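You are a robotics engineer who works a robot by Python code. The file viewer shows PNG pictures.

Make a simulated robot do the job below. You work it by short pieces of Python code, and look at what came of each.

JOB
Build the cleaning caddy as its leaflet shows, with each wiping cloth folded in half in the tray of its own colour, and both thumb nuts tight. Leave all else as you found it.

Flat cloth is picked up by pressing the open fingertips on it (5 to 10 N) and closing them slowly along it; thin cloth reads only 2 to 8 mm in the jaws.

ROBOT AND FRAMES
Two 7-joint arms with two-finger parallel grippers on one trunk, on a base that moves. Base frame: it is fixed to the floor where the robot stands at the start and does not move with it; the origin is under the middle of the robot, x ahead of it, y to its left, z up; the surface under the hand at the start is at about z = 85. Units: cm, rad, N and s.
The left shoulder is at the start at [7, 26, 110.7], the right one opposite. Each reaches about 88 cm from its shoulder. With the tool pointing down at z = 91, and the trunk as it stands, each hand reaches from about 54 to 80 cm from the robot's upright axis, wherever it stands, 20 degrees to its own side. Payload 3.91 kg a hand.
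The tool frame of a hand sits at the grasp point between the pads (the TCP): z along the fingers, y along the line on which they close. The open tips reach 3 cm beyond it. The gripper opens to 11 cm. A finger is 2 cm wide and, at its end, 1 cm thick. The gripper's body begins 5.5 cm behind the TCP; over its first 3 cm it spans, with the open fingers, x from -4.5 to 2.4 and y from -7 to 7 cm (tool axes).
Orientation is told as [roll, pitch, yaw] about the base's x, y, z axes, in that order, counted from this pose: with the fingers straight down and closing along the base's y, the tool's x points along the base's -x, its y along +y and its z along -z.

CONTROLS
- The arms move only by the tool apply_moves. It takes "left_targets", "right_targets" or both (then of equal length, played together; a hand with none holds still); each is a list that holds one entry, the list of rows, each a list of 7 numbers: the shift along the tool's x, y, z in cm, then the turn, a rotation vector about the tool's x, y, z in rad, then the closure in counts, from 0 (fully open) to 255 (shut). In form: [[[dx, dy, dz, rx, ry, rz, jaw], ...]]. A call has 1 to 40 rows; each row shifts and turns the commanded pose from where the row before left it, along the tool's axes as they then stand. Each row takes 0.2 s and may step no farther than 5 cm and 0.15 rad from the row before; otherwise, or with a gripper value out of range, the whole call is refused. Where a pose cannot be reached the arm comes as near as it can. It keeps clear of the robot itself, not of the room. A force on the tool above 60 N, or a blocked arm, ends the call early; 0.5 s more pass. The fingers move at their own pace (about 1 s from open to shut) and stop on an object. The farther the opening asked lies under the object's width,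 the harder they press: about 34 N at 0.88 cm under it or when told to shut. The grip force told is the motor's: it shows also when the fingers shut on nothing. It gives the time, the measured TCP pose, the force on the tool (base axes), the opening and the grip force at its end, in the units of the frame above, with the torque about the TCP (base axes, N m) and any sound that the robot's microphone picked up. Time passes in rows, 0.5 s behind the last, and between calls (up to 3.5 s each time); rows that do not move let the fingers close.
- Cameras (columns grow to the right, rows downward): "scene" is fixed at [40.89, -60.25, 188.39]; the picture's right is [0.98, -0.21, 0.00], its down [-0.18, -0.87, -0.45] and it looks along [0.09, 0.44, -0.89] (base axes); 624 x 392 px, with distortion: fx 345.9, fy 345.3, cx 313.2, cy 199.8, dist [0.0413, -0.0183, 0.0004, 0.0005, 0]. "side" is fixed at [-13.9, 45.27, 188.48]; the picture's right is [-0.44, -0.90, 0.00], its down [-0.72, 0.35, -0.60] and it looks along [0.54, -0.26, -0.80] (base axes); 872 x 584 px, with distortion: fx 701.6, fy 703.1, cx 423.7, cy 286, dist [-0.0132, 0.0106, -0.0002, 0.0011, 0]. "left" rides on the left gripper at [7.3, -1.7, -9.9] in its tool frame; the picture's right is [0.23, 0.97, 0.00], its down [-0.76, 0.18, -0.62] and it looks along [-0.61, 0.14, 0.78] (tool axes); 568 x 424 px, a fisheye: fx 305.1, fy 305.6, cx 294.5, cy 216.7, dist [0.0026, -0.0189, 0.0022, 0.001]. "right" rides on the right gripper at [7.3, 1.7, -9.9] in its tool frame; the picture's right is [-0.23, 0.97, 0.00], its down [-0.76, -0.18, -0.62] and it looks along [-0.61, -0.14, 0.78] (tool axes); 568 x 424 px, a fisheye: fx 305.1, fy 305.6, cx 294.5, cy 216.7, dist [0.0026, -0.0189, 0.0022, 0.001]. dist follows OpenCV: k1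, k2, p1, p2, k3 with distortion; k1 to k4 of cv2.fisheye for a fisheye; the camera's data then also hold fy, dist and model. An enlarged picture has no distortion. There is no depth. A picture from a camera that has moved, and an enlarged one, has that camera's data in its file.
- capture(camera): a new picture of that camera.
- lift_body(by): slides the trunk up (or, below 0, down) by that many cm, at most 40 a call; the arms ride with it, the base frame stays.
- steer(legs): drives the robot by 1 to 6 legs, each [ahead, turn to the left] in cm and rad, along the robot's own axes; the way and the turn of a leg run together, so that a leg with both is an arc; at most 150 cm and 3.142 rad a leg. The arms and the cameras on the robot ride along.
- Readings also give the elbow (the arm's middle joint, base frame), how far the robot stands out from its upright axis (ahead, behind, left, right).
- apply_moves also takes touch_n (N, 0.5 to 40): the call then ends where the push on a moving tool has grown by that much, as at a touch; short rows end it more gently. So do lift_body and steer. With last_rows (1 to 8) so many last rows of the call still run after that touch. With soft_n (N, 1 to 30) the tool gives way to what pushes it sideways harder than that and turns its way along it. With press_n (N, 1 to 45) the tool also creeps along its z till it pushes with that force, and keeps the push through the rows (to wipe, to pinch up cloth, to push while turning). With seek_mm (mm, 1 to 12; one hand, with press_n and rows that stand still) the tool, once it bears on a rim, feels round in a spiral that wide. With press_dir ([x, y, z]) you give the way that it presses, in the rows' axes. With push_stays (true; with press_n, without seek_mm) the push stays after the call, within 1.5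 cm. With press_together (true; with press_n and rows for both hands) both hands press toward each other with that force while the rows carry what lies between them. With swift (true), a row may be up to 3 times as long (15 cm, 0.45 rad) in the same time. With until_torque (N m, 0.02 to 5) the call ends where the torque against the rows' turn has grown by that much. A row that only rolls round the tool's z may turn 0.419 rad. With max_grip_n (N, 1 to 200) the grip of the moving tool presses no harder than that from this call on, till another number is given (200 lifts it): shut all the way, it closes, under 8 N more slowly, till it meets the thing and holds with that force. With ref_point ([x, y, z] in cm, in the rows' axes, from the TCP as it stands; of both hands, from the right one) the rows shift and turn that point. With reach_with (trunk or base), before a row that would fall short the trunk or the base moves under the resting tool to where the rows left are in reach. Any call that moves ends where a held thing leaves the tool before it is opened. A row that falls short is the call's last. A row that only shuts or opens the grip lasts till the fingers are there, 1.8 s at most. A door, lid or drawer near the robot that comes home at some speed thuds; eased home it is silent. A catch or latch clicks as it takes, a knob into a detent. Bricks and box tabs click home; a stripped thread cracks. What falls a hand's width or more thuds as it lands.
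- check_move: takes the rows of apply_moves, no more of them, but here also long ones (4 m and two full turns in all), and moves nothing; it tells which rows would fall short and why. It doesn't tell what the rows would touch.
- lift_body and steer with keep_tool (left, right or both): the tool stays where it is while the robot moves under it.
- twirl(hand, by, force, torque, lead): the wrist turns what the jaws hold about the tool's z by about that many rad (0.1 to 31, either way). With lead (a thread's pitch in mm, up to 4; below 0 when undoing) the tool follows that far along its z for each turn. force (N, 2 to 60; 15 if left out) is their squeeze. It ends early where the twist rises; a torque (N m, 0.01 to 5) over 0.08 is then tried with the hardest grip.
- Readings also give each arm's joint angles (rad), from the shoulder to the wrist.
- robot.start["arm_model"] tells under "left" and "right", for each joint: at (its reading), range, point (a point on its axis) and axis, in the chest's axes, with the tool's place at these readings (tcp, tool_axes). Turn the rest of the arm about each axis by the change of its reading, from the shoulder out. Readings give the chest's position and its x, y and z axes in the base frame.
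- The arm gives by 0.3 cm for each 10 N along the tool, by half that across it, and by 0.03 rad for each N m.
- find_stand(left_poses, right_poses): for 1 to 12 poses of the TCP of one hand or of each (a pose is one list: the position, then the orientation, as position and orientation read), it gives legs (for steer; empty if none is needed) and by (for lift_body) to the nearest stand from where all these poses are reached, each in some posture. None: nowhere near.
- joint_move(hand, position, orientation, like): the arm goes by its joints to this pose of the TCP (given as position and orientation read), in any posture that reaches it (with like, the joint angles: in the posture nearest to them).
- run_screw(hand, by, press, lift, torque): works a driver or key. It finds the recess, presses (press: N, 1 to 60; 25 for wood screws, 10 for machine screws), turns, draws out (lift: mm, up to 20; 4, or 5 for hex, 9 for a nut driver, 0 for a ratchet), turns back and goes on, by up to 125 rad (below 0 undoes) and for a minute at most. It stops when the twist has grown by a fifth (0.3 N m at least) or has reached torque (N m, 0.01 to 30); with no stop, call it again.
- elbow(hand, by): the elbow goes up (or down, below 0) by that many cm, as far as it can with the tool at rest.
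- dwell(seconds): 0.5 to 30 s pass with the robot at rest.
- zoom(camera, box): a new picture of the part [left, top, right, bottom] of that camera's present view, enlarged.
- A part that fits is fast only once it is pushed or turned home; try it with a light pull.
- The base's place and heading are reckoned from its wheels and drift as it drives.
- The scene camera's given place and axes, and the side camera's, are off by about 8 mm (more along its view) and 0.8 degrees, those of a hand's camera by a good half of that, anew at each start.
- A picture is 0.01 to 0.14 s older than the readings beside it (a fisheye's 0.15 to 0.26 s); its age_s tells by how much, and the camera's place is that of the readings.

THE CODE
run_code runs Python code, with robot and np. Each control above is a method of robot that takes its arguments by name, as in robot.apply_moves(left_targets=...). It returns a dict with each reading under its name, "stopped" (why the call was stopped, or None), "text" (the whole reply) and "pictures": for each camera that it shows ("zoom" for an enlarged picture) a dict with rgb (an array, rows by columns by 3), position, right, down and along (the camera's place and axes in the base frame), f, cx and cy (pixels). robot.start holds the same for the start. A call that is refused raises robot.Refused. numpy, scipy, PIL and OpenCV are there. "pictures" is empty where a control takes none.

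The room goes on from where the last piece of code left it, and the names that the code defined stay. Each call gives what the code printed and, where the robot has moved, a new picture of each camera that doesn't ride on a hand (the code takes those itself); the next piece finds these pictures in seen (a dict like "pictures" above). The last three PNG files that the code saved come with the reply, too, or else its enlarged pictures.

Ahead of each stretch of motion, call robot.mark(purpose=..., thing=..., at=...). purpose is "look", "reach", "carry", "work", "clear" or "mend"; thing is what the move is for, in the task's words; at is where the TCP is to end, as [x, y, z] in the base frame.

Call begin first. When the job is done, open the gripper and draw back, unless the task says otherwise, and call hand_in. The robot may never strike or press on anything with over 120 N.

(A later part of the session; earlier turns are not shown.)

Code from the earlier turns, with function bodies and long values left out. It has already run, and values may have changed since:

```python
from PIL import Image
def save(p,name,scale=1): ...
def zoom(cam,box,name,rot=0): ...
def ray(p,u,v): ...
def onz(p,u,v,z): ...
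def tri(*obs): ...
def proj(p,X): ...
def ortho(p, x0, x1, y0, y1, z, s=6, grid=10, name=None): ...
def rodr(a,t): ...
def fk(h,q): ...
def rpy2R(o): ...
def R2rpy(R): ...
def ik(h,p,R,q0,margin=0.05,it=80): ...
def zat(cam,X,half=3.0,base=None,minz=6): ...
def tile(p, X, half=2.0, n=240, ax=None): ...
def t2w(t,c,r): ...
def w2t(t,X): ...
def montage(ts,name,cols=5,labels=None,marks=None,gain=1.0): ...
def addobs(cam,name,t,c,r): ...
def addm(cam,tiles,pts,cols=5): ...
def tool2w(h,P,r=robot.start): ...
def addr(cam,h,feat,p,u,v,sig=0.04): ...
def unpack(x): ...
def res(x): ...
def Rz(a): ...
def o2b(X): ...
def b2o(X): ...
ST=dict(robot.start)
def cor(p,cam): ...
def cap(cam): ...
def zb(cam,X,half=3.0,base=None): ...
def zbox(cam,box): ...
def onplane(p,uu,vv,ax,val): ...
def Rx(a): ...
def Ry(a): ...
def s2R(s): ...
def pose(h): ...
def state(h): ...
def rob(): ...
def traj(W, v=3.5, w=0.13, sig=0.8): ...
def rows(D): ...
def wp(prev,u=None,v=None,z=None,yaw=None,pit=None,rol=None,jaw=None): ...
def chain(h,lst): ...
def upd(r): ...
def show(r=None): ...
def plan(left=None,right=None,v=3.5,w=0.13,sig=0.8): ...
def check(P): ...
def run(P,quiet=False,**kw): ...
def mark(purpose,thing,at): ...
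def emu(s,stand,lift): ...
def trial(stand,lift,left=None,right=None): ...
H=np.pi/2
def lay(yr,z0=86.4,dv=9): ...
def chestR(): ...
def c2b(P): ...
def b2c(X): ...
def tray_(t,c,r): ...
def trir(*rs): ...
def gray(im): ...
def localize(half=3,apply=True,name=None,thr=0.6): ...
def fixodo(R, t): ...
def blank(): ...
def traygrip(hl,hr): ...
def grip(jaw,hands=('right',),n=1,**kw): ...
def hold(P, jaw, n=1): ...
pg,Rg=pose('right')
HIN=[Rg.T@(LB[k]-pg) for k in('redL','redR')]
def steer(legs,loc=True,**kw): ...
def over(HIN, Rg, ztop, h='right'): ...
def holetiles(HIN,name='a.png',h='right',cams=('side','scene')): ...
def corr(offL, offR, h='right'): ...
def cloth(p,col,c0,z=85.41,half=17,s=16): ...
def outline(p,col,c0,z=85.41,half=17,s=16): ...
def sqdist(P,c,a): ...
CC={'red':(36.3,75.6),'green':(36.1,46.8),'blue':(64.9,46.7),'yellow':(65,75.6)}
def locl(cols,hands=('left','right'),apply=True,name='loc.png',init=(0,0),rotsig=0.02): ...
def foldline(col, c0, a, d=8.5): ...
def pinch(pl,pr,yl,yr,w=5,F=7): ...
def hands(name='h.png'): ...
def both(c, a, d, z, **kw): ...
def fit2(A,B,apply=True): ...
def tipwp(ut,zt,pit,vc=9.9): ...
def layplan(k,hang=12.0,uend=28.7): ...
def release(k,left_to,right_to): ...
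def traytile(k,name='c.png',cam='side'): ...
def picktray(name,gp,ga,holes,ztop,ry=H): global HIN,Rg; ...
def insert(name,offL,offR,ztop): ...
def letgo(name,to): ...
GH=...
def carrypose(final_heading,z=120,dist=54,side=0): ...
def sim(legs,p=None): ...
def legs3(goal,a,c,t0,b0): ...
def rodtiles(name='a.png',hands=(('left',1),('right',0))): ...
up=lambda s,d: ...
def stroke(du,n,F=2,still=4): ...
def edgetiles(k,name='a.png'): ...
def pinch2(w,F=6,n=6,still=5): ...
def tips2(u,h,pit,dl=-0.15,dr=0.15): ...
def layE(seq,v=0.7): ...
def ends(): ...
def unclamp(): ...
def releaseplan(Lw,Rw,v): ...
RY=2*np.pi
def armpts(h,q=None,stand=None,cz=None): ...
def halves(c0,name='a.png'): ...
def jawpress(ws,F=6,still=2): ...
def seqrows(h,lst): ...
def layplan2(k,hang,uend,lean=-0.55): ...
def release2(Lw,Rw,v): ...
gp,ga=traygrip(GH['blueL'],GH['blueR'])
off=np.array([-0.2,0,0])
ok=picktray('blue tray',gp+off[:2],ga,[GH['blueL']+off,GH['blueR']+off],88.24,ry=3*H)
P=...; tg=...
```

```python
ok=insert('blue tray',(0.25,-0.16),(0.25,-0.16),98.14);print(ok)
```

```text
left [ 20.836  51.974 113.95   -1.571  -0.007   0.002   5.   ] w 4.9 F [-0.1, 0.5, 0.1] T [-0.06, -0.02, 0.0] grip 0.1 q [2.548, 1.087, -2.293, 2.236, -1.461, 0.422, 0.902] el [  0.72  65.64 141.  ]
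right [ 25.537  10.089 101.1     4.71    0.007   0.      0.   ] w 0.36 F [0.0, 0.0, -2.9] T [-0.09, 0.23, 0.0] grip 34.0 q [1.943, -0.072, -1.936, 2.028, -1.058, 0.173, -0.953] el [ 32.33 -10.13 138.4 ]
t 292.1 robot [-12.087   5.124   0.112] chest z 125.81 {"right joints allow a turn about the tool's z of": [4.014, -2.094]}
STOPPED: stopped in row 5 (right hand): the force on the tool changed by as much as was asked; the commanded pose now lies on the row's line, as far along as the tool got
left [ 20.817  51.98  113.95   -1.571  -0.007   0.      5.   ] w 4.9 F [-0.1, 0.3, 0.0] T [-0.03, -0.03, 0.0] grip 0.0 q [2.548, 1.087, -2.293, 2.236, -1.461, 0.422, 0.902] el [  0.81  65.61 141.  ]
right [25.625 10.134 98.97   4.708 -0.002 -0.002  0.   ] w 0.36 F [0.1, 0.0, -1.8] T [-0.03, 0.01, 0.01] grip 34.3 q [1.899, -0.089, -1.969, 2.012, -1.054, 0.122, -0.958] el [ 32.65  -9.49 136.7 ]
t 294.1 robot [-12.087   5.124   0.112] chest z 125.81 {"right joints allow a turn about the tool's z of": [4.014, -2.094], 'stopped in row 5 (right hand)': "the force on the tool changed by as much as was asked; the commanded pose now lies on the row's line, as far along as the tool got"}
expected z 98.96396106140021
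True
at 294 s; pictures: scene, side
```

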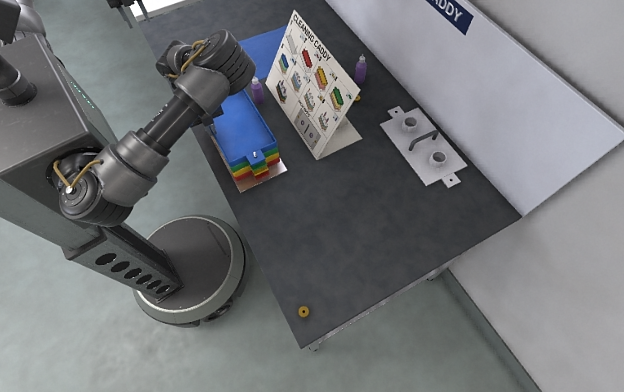

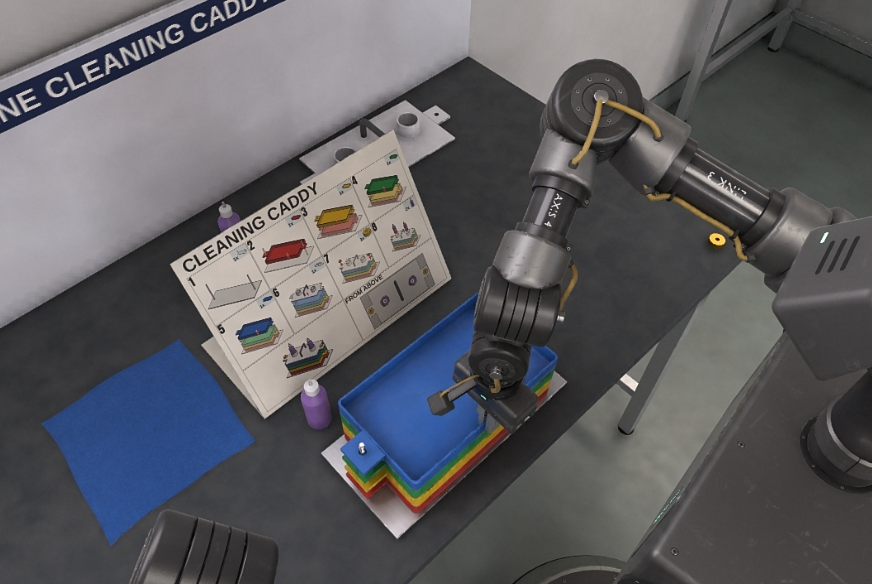

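```python
A=armpts('right');print(A.round(1))
t,R,Pj,Ax=fk('right',ST['right_joint angles'])
Axb=np.array([chestR()@a for a in Ax]);print(Axb.round(2))
from PIL import ImageDraw
ims=[]
for cam in('side','scene'):
    p=zb(cam,A[5],half=14);im=Image.fromarray(p['rgb']).convert('RGB');d=ImageDraw.Draw(im)
    for x in A[3:]:
        uv=proj(p,x)[0];d.ellipse([uv[0]-3,uv[1]-3,uv[0]+3,uv[1]+3],outline='red')
    a=Axb[5];b=np.cross(a,[0,0,1]);b/=np.linalg.norm(b);c=np.cross(a,b)
    for s in(-5,5):
        pts=[tuple(proj(p,A[5]+s*a+4.5*(np.cos(x)*b+np.sin(x)*c))[0]) for x in np.linspace(0,2*np.pi,40)];d.line(pts,fill='yellow')
    ims.append(im.resize((640,int(640*im.size[1]/im.size[0]))))
Hh=max(i.size[1] for i in ims);out=Image.new('RGB',(1280,Hh));out.paste(ims[0],(0,0));out.paste(ims[1],(640,0));out.save('a.png')
```

```text
[[ -3.1 -12.5 125.8]
 [ -2.2 -19.7 125.8]
 [  8.3 -17.5 129.5]
 [ 32.7  -9.4 136.7]
 [ 24.8   9.7 125.7]
 [ 25.6  10.2 118. ]
 [ 25.6  10.2 112.5]
 [ 25.6  10.1  99. ]]
[[ 0.11 -0.99  0.  ]
 [ 0.32  0.04 -0.95]
 [ 0.93  0.2   0.32]
 [-0.37  0.35  0.86]
 [ 0.81  0.57  0.12]
 [-0.57  0.82 -0.  ]
 [ 0.   -0.   -1.  ]]
at 294 s; pictures: a.png
```

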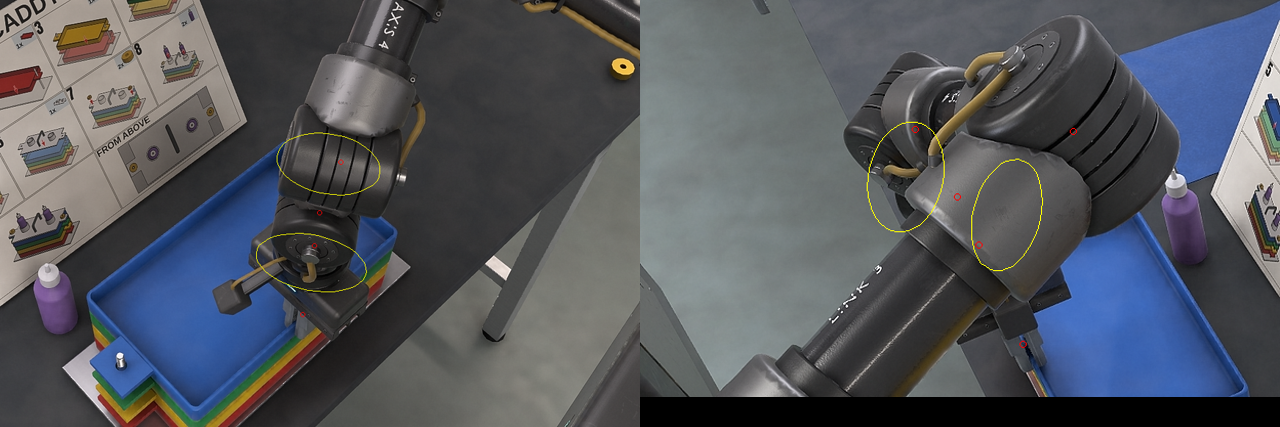

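```python
(pl,pr),fa=foldline('blue',(65.14,46.61),-H-0.042,d=7.75);print(pl,pr,fa)
stand=np.array([10,37,0.38])
def S7(p,z,yaw,jaw=5.5): return np.array([p[0],p[1],z,yaw,0,0,jaw])
for z in(114,100,88.2):
    pass
r=trial(stand,15,left=[S7((50,55),114,fa),S7(pl,102,fa),S7(pl,88.2,fa),S7(pl,119,fa)],right=[S7((50,39.5),114,fa+RY),S7(pr,102,fa+RY),S7(pr,88.2,fa+RY),S7(pr,119,fa+RY)])
eL=emu(S7((50,55),114,fa),stand,15);eR=emu(S7((50,39.5),114,fa+RY),stand,15);print(eL,eR)
legs=legs3(stand,6,6,0.9,25)
for i in range(1,4): print(sim(legs[:i]))
```

```text
[65.54 54.3 ] [64.8  38.82] -1.6184180467931117
4 rows: left hand would fall short: row 4 (row 4: the arm would meet the robot's body; short by 1.0 cm and 0.0 rad; the last pose is in reach with the trunk moved by 5.0 cm; with reach_with the robot looks for a place from which the rows are in reach)
[ 31.25  11.9  114.07  -1.89   0.     0.     5.5 ] [ 27.15  -3.05 114.07   4.4    0.     0.     5.5 ]
[[ 6.    0.97]
 [27.88  0.  ]
 [ 6.   -0.71]] [-0.  0.]
[-7.33  8.38  1.09]
[ 5.64 33.07  1.09]
[10.   37.    0.38]
at 294 s; pictures: scene, side
```

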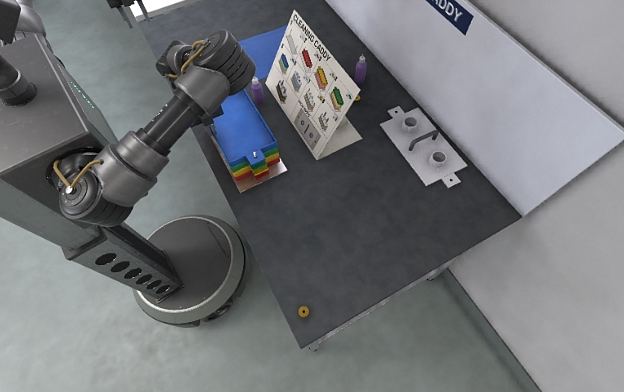

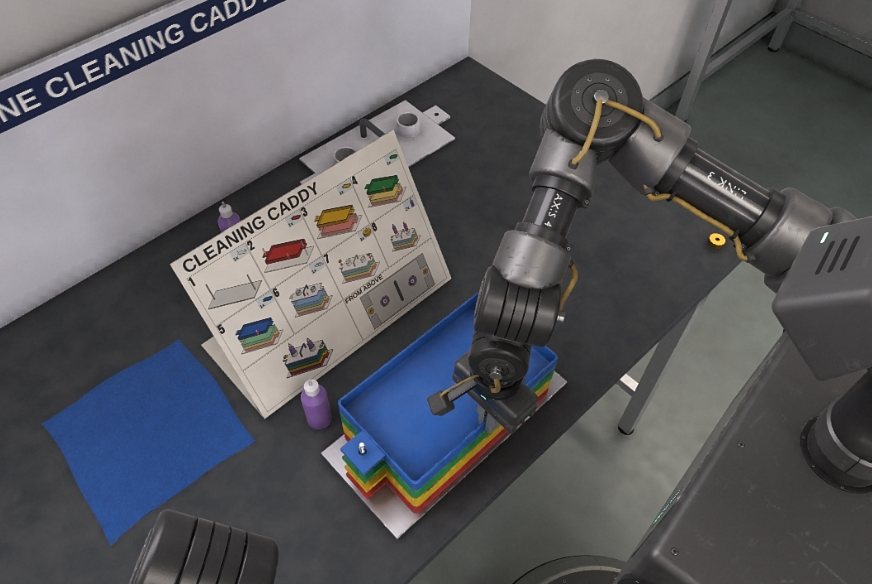

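```python
for stand in([10,37,0.38],[10,35,0.33],[9,36,0.3]):
    stand=np.array(stand)
    r=trial(stand,15,left=[S7((50,55),114,fa),S7(pl,102,fa),S7(pl,88.2,fa),S7(pl,105,fa),S7((58,54.7),116,fa),S7((52,54.7),120,fa)],right=[S7((50,39.5),114,fa+RY),S7(pr,102,fa+RY),S7(pr,88.2,fa+RY),S7(pr,105,fa+RY),S7((58,39.2),116,fa+RY),S7((52,39.2),120,fa+RY)])
```

```text
6 rows: every row is in reach
6 rows: every row is in reach
6 rows: every row is in reach
at 294 s; pictures: scene, side
```

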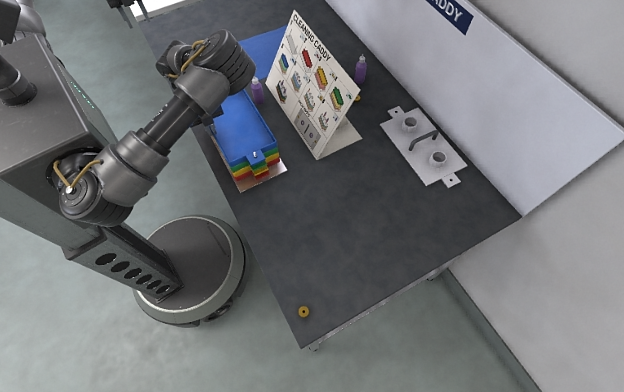

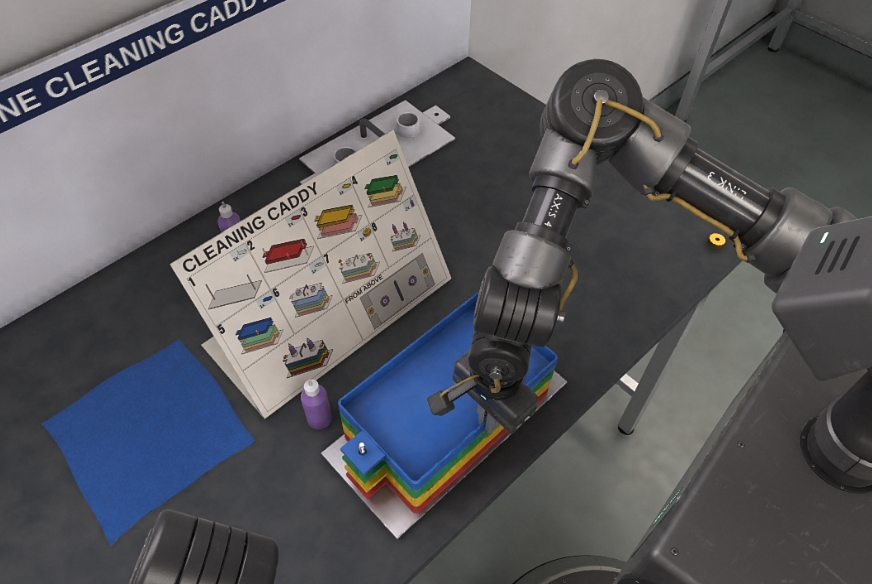

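```python
stand=np.array([10,35,0.33])
eL=emu(S7((51,55),113,fa),stand,15);eR=emu(S7((51,39.5),113,fa+RY),stand,15);print(eL,eR)
D7=lambda s: dict(u=s[0],v=s[1],z=s[2],yaw=s[3],pit=s[4],rol=s[5],jaw=s[6])
s=state('right');sl=state('left')
P=plan(left=[dict(u=sl[0]+1.5,v=sl[1]-5),D7(eL)],right=[dict(z=s[2]+6,jaw=3),D7(eR)],v=[2.5,3.8])
D=P['right'];D[:,6]=np.maximum(D[:,6],3);P['right']=np.vstack([s,wp(s,jaw=3),D[1:]]);P['left']=np.vstack([sl,sl,P['left'][1:]])
r=check(P)
if 'every row' in r['text']:
    mark('clear','blue tray',eR);r=run(P)
    if not r['stopped']:
        legs=legs3(stand,6,6,0.9,25);mark('reach','blue cloth',[51,39.5,113]);steer(legs,loc=False)
        localize(apply=False,name='loc0.png')
        hands()
```

```text
[ 32.26  15.8  113.07  -1.84   0.     0.     5.5 ] [ 28.92   0.66 113.07   4.45   0.     0.     5.5 ]
15 rows: every row is in reach
left [ 32.253  15.66  113.05   -1.84   -0.001   0.004   5.5  ] w 5.49 F [-0.2, 0.1, 0.0] T [-0.01, -0.03, 0.0] grip 0.1 q [2.194, 0.119, -1.948, 1.904, -1.089, 0.489, 1.403] el [ 22.94  37.18 147.  ]
right [ 28.965   0.572 113.05    4.452   0.006   0.005   5.5  ] w 5.26 F [-0.2, 0.4, -0.3] T [-0.06, -0.02, 0.0] grip 0.1 q [2.169, 0.262, -1.827, 2.161, -1.157, 0.429, -0.852] el [ 29.66 -23.04 146.2 ]
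t 297.9 robot [-12.087   5.124   0.112] chest z 125.82 {"left joints allow a turn about the tool's z of": [4.538, -1.571], "right joints allow a turn about the tool's z of": [3.84, -2.094]}
[[ 6.    0.95]
 [26.23  0.  ]
 [ 6.   -0.73]] [-0. -0.]
left [ 49.525  55.887 113.06   -1.61   -0.002  -0.      5.5  ] w 5.49 F [-0.4, -0.2, 0.5] T [0.03, -0.06, 0.01] grip 0.0 q [2.192, 0.124, -1.946, 1.906, -1.091, 0.487, 1.403] el [ 35.5   74.73 147.  ]
right [ 49.711  40.352 112.97    4.68    0.005   0.002   5.5  ] w 5.26 F [-0.4, 0.3, -0.1] T [-0.04, -0.02, 0.0] grip 0.1 q [2.173, 0.258, -1.834, 2.164, -1.15, 0.428, -0.848] el [ 55.65  17.58 146.3 ]
t 304.9 robot [ 8.743 35.56   0.346] chest z 125.8 {}
['side2 0.59']
too few [] []
at 305 s; pictures: scene, side, loc0.png, h.png
```

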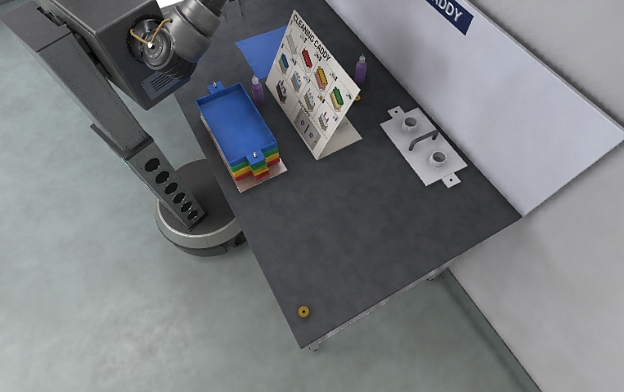

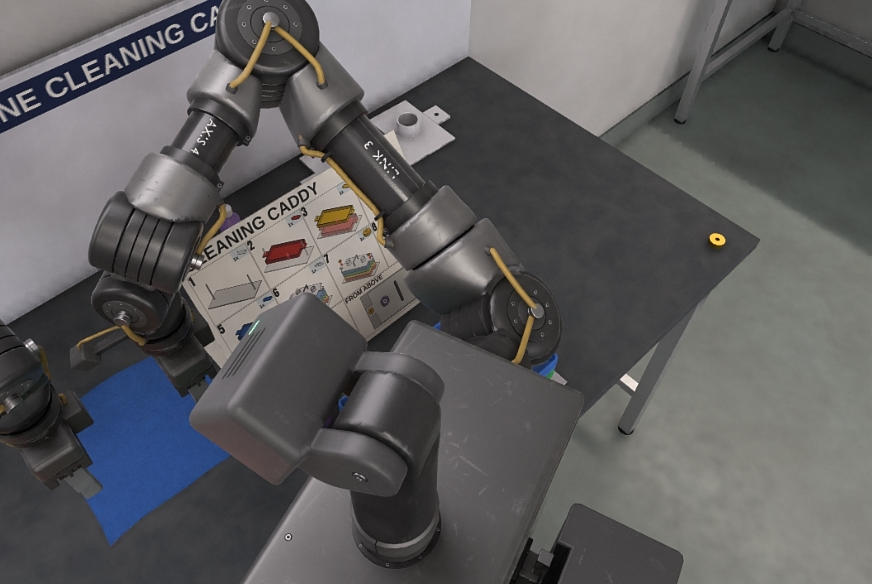

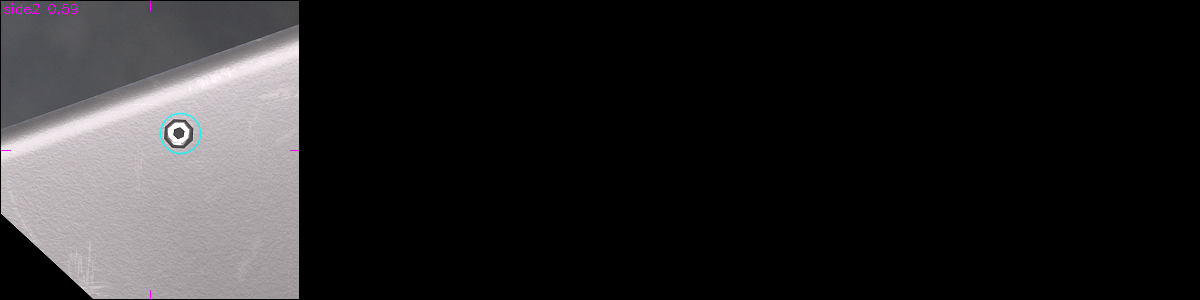

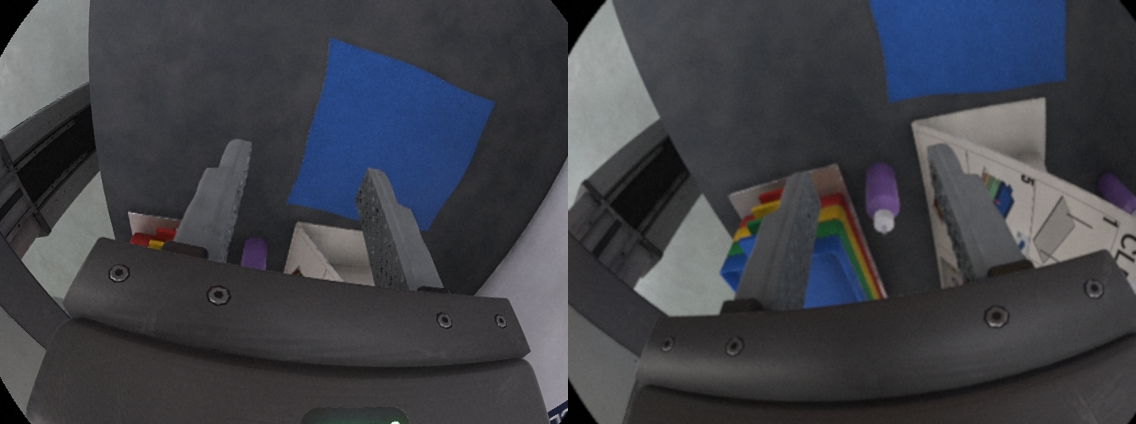

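```python
locl(['blue'],hands=('left',),apply=False,name='a.png',init=(0.3,-0.6))
locl(['blue'],hands=('right',),apply=False,name='b.png',init=(0.3,-0.6))
locl(['blue'],apply=True,name='loc.png',init=(0.3,-0.6))
show()
```

```text
shift [ 0.38 -1.13] at [64.36 47.61] turn -0.0046 inliers 706 of 895 med 0.045
shift [ 0.43 -1.24] at [63.71 38.5 ] turn -0.0145 inliers 389 of 389 med 0.030
shift [ 0.42 -1.18] at [64.16 44.85] turn -0.0049 inliers 1057 of 1282 med 0.061
left [ 49.996  54.779 113.06   -1.615  -0.002  -0.      5.5  ] w 5.49 F [-0.4, -0.2, 0.5] T [0.03, -0.06, 0.01] grip 0.0 q [2.192, 0.124, -1.946, 1.906, -1.091, 0.487, 1.403] el [ 36.06  73.69 147.  ]
right [ 50.106  39.242 112.97    4.676   0.005   0.002   5.5  ] w 5.26 F [-0.4, 0.3, -0.1] T [-0.04, -0.02, 0.0] grip 0.1 q [2.173, 0.258, -1.834, 2.164, -1.15, 0.428, -0.848] el [ 55.94  16.44 146.3 ]
t 304.9 robot [ 9.116 34.651  0.341] chest z 125.8 {}
at 305 s; pictures: a.png, b.png, loc.png
```

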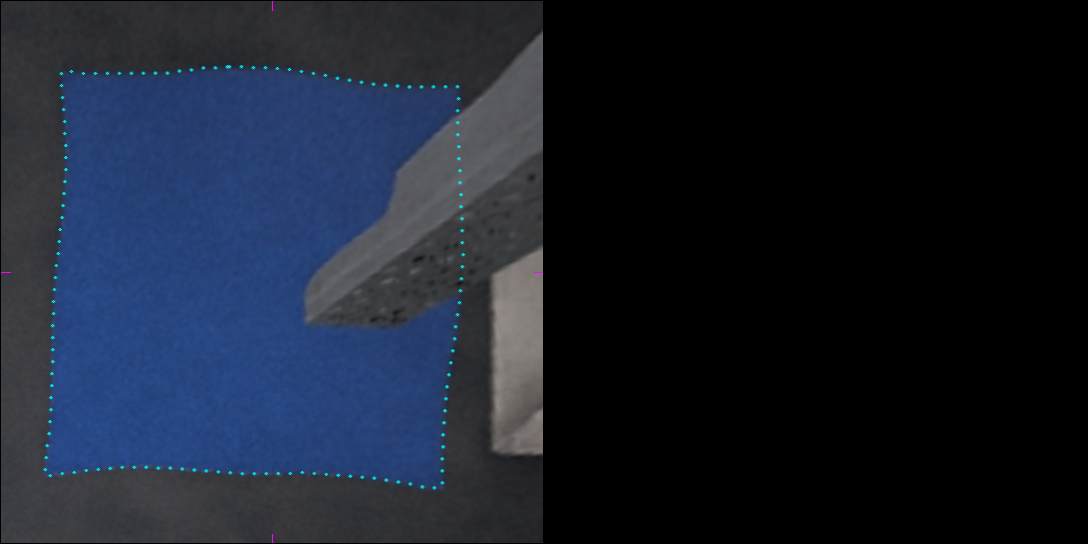

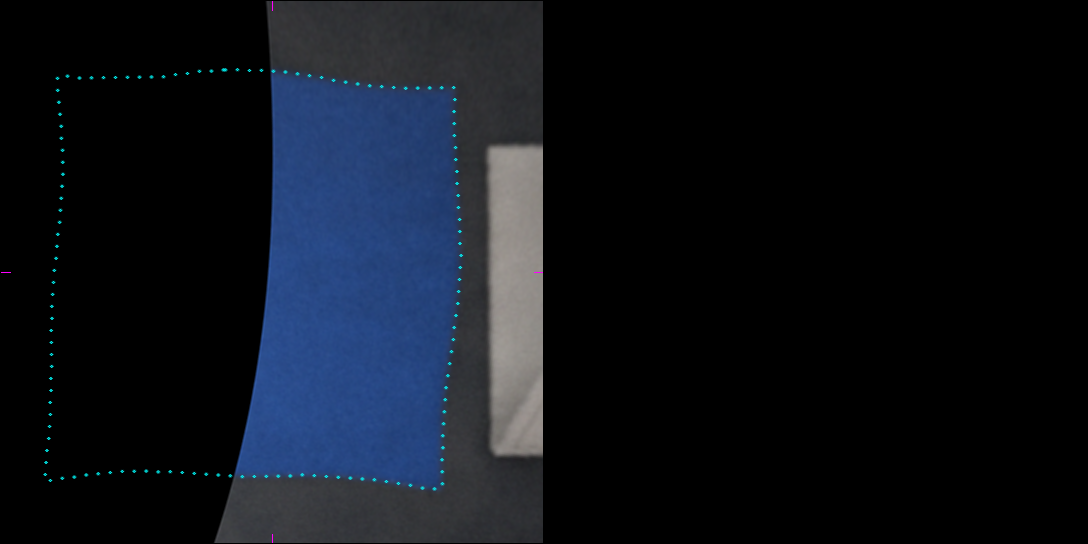

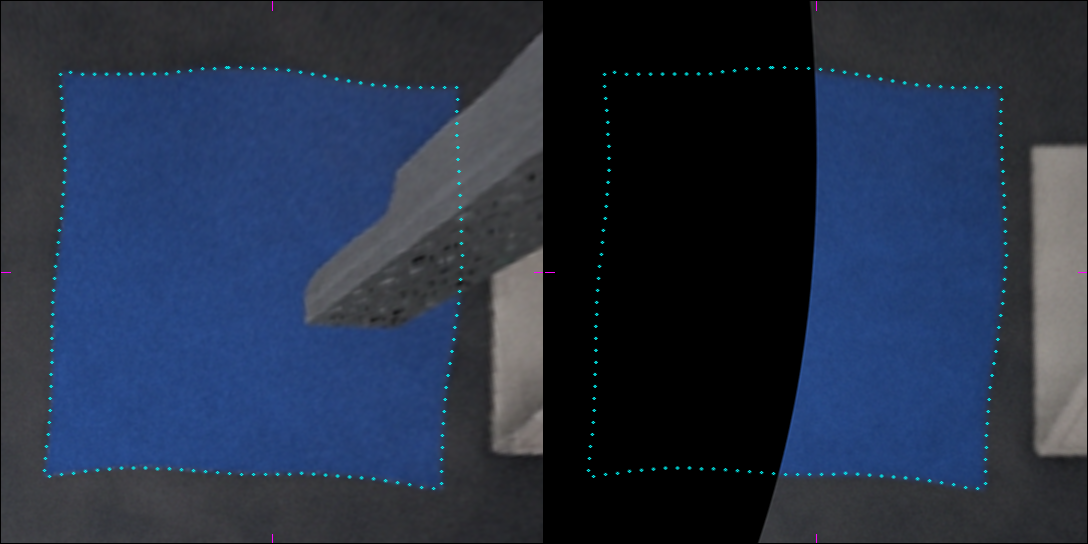

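```python
(pl,pr),fa=foldline('blue',(65.14,46.61),-H-0.042,d=7.6);pl=pl+[0,0.1];pr=pr+[0,0.1];print(pl,pr,fa)
mk=lambda p,z,y,du=0: dict(u=p[0]+du,v=p[1],z=z,yaw=y,pit=0,rol=0,jaw=5.5)
P=plan(left=[mk(pl,97,fa),mk(pl,88.8,fa)],right=[mk(pr,97,fa+RY),mk(pr,88.8,fa+RY)],v=[3,1.8])
r=check(P)
if 'every row' in r['text']:
    mark('reach','blue cloth',[*pr,88.4]);r=run(P)
    tl=halves(CC['blue'])
    hands()
```

```text
[65.53 54.25] [64.8  39.07] -1.6184180467931117
15 rows: every row is in reach
left [65.526 54.205 88.82  -1.615  0.     0.     5.5  ] w 5.49 F [0.1, 0.6, 0.4] T [-0.08, 0.01, 0.0] grip 0.0 q [1.585, -0.223, -2.204, 0.904, -1.052, 0.387, 0.845] el [ 44.88  63.47 124.5 ]
right [64.829 39.097 88.8    4.669  0.002  0.     5.5  ] w 5.26 F [-0.1, 0.1, 0.1] T [-0.01, 0.0, 0.01] grip 0.1 q [1.674, 0.225, -2.178, 1.56, -0.988, 0.106, -1.424] el [ 61.54  19.31 127.9 ]
t 308.3 robot [ 9.116 34.651  0.341] chest z 125.81 {"left joints allow a turn about the tool's z of": [4.189, -2.618], "right joints allow a turn about the tool's z of": [4.538, -1.745]}
at 308 s; pictures: scene, side, a.png, h.png
```

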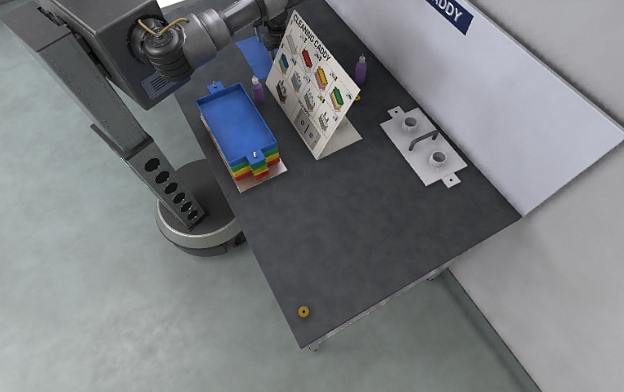

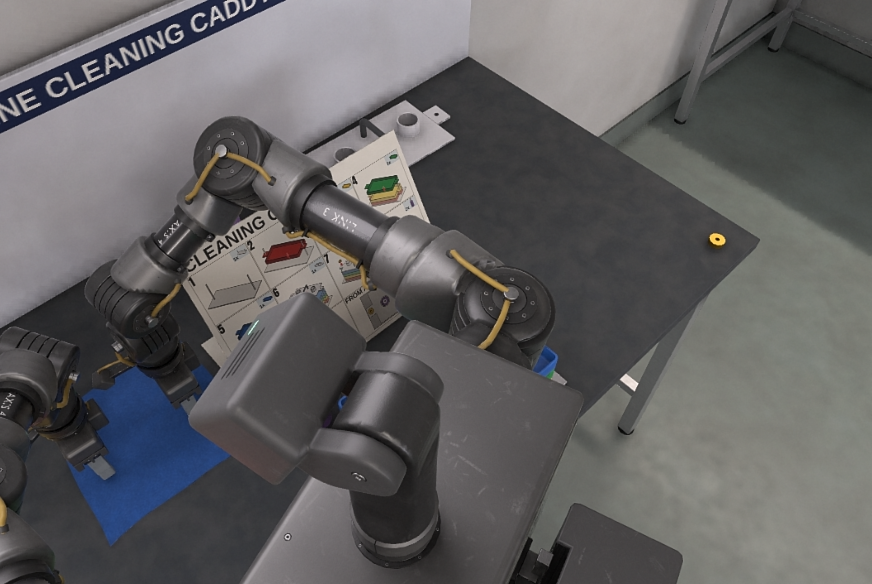

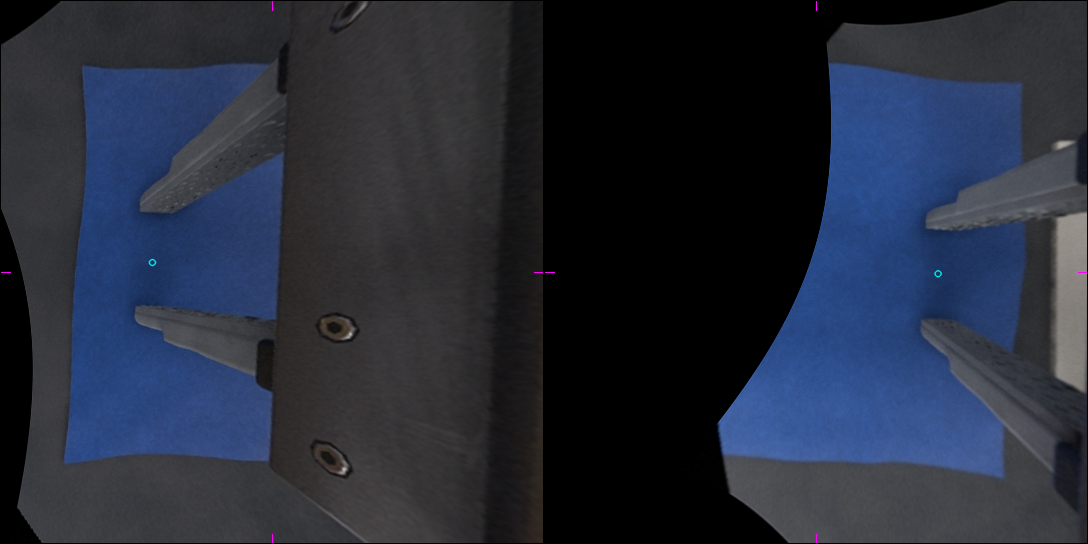

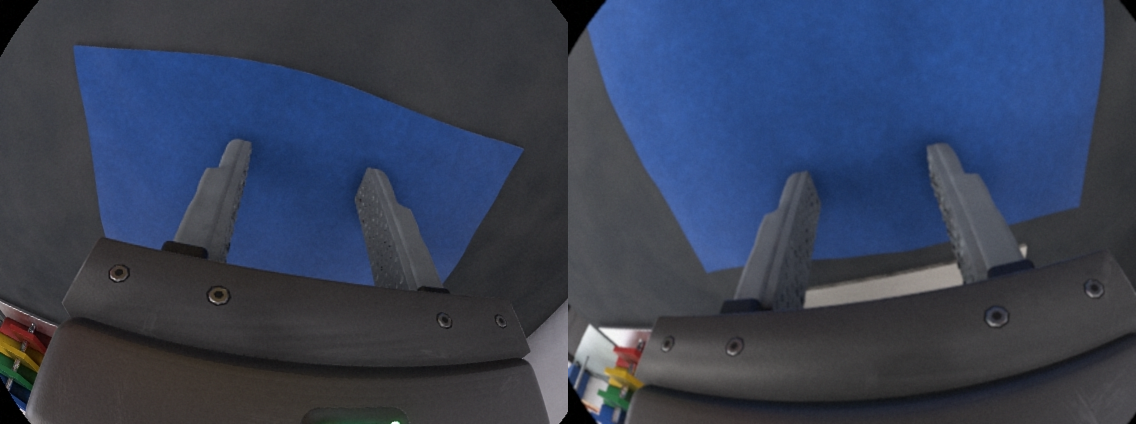

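```python
mark('work','blue cloth',[*pr,88.2])
r=pinch2(5.5,F=10,n=7,still=5)
tl=halves(CC['blue']);hands()
```

```text
left [65.418 54.104 88.16  -1.616 -0.005 -0.002  0.   ] w 0.25 F [-1.0, -2.7, 10.8] T [-0.08, 0.01, 0.06] grip 34.4 q [1.566, -0.229, -2.21, 0.883, -1.044, 0.382, 0.836] el [ 44.91  63.25 123.8 ]
right [64.798 39.16  88.21   4.664 -0.007  0.007  0.   ] w 0.28 F [1.7, 1.6, 10.1] T [0.06, -0.03, 0.0] grip 26.1 q [1.658, 0.223, -2.178, 1.546, -0.979, 0.093, -1.429] el [ 61.54  19.31 127.3 ]
t 312.9 robot [ 9.116 34.651  0.341] chest z 125.82 {'left_mean force': [-0.42, -1.1, 8.93], 'right_mean force': [0.15, 0.49, 8.9], "left joints allow a turn about the tool's z of": [4.014, -2.618], "right joints allow a turn about the tool's z of": [4.538, -1.745]}
at 313 s; pictures: scene, side, a.png, h.png
```

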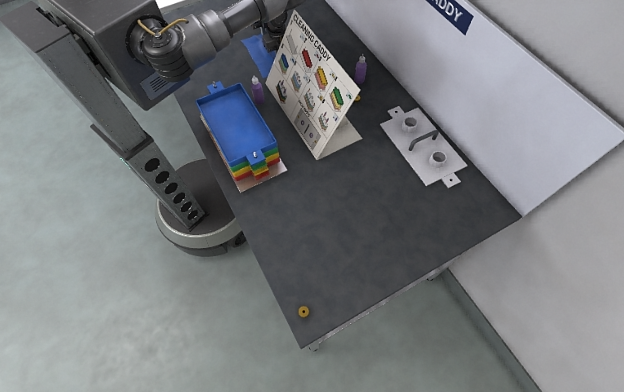

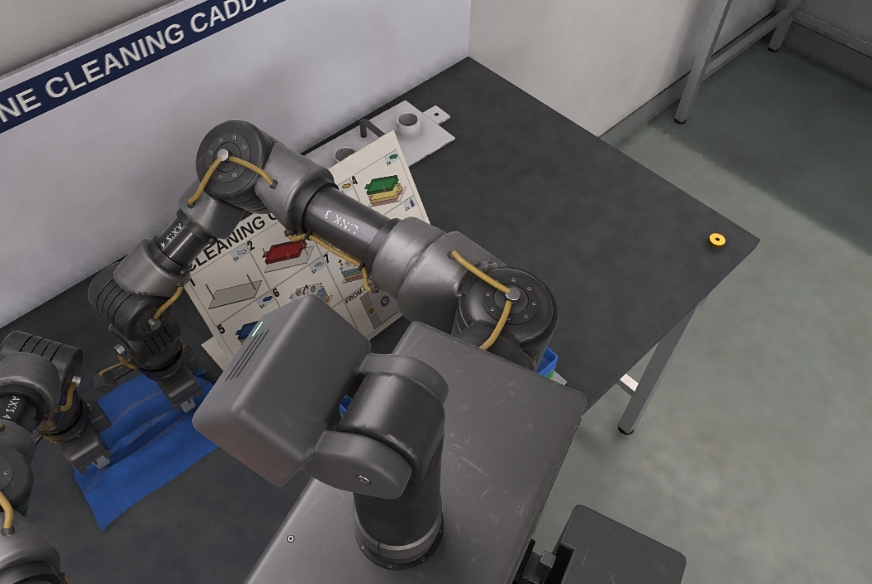

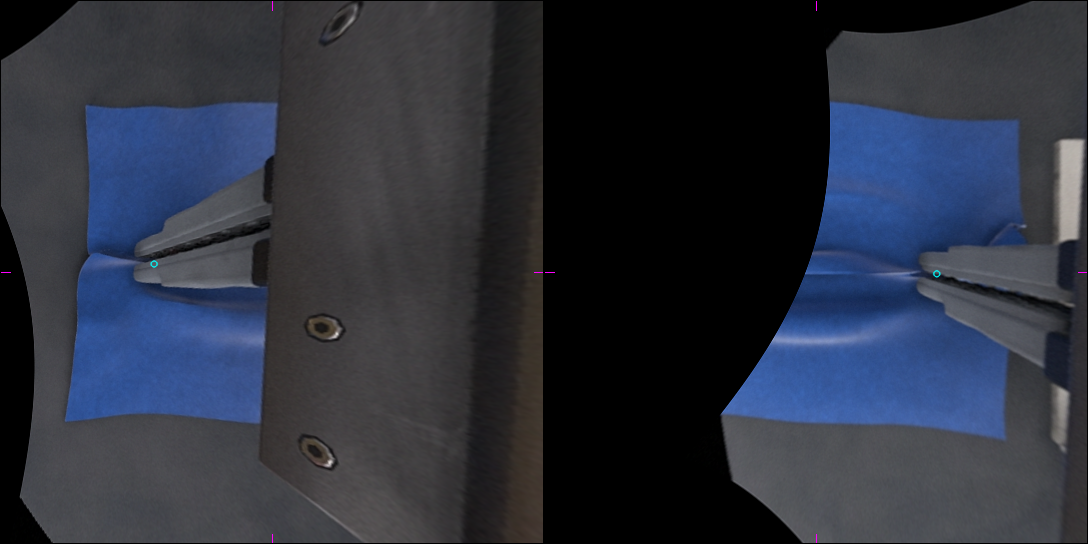

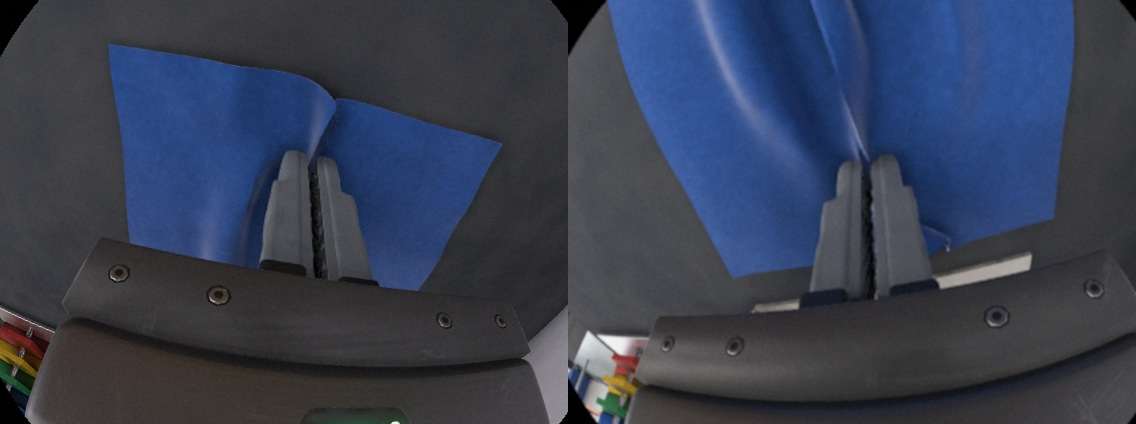

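```python
sl,sr=state('left'),state('right');DH=np.linalg.norm(sl[:2]-sr[:2])/2;print(DH)
cl,cr=carrypose(0.12,z=118,dist=53);print(cl,cr)
P=plan(left=[dict(z=92,pit=0,rol=0),dict(z=104),cl],right=[dict(z=92,pit=0,rol=0),dict(z=104),cr],v=[1.2,2,2.5])
r=check(P)
if 'every row' in r['text']:
    mark('carry','blue cloth',[cr['u'],cr['v'],cr['z']]);r=run(P)
    hands()
    p=zb('side',[cr['u'],cr['v']+7,110],half=16);Image.fromarray(p['rgb']).save('a.png')
```

```text
7.4786262107421955
{'u': np.float64(57.415059251282926), 'v': np.float64(59.69137278937949), 'z': 118, 'yaw': np.float64(-1.3494130379565084), 'pit': 0, 'rol': 0} {'u': np.float64(60.69936319391286), 'v': np.float64(45.0991574807834), 'z': 118, 'yaw': np.float64(4.933772269223078), 'pit': 0, 'rol': 0}
19 rows: every row is in reach
left [ 57.72   59.746 117.6    -1.351   0.002   0.002   0.   ] w 0.25 F [0.7, -1.2, 0.1] T [-0.04, -0.03, -0.05] grip 34.1 q [2.204, 0.091, -2.026, 1.504, -1.232, 0.654, 1.262] el [ 36.44  72.62 147.1 ]
right [ 60.939  45.184 117.5     4.938   0.008  -0.005   0.   ] w 0.28 F [-0.4, 1.0, -0.1] T [0.05, 0.05, -0.04] grip 25.2 q [2.232, 0.105, -2.032, 1.592, -1.18, 0.656, -1.569] el [ 53.66  21.63 147.9 ]
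t 317.4 robot [ 9.116 34.651  0.341] chest z 125.71 {"left joints allow a turn about the tool's z of": [4.538, -1.745], "right joints allow a turn about the tool's z of": [4.538, -1.571]}
at 318 s; pictures: scene, side, h.png, a.png
```

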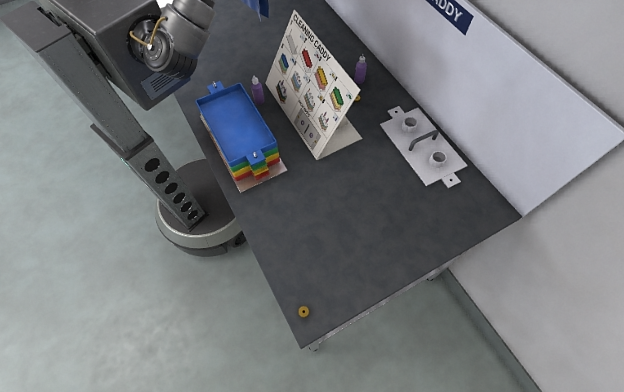

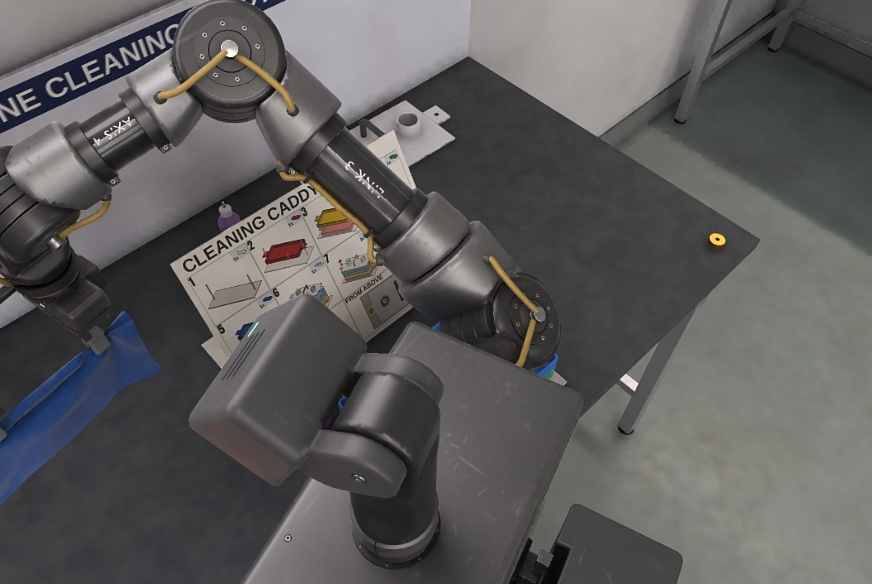

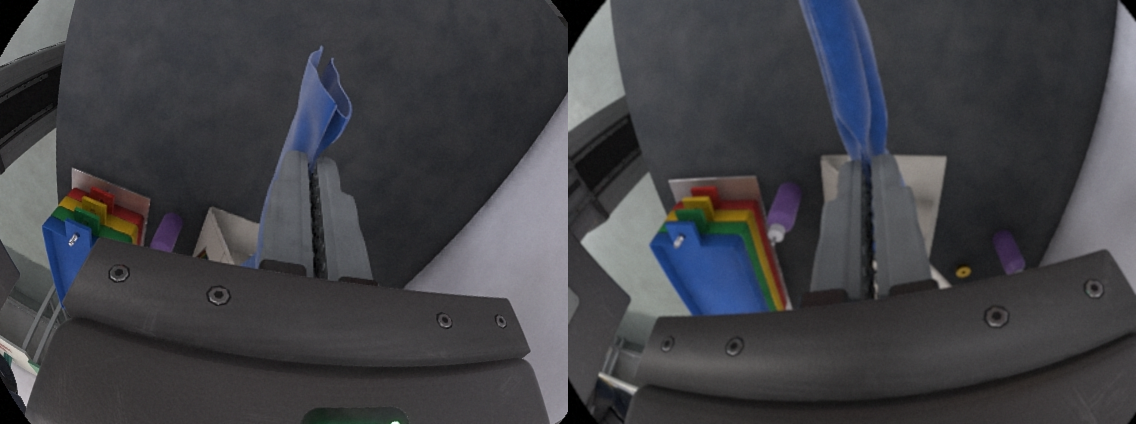

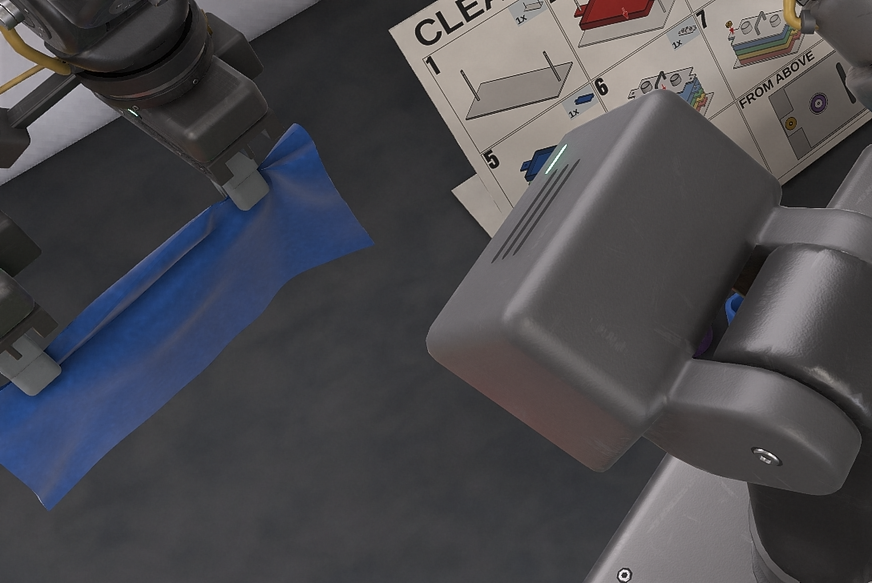

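```python
legs=legs3(np.array([-12.5,4.5,0.12]),-6,-6,0.73,-26)
mark('carry','blue cloth',[40,3.5,117.5]);r=steer(legs,loc=False)
localize(name='loc.png')
show()
sl,sr=state('left'),state('right');c=(sl+sr)/2
p=zb('side',[c[0],c[1],110],half=16);Image.fromarray(p['rgb']).save('a.png')
p=zb('scene',[c[0],c[1],110],half=14);Image.fromarray(p['rgb']).save('b.png')
```

```text
[[ -6.     0.74]
 [-26.2    0.  ]
 [ -6.    -0.96]] [-0.  0.]
left [ 40.557  18.183 117.57   -1.569   0.004   0.004   0.   ] w 0.25 F [0.3, -1.1, 0.1] T [-0.05, -0.02, 0.04] grip 33.6 q [2.203, 0.087, -2.026, 1.499, -1.236, 0.658, 1.26] el [ 22.56  35.19 147.  ]
right [ 40.515   3.299 117.48    4.713   0.009  -0.005   0.   ] w 0.28 F [-0.3, 1.1, -0.2] T [0.04, 0.02, 0.02] grip 26.2 q [2.231, 0.103, -2.03, 1.59, -1.183, 0.658, -1.564] el [ 28.33 -18.2  147.9 ]
t 324.1 robot [-12.591   4.129   0.121] chest z 125.71 {}
['side0 0.76', 'side2 0.77', 'scene0 0.75', 'scene2 0.76']
n 4 shift [-0.17  0.74] turn 0.0028 resid 0.0780586463729307
left [ 40.386  19.044 117.57   -1.566   0.004   0.004   0.   ] w 0.25 F [0.3, -1.1, 0.1] T [-0.05, -0.02, 0.04] grip 33.6 q [2.203, 0.087, -2.026, 1.499, -1.236, 0.658, 1.26] el [ 22.34  36.   147.  ]
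right [ 40.387   4.159 117.48    4.715   0.009  -0.005   0.   ] w 0.28 F [-0.3, 1.1, -0.2] T [0.04, 0.02, 0.02] grip 26.2 q [2.231, 0.103, -2.03, 1.59, -1.183, 0.658, -1.564] el [ 28.26 -17.37 147.9 ]
t 324.1 robot [-12.722   4.838   0.124] chest z 125.71 {}
at 325 s; pictures: scene, side, loc.png, a.png, b.png
```

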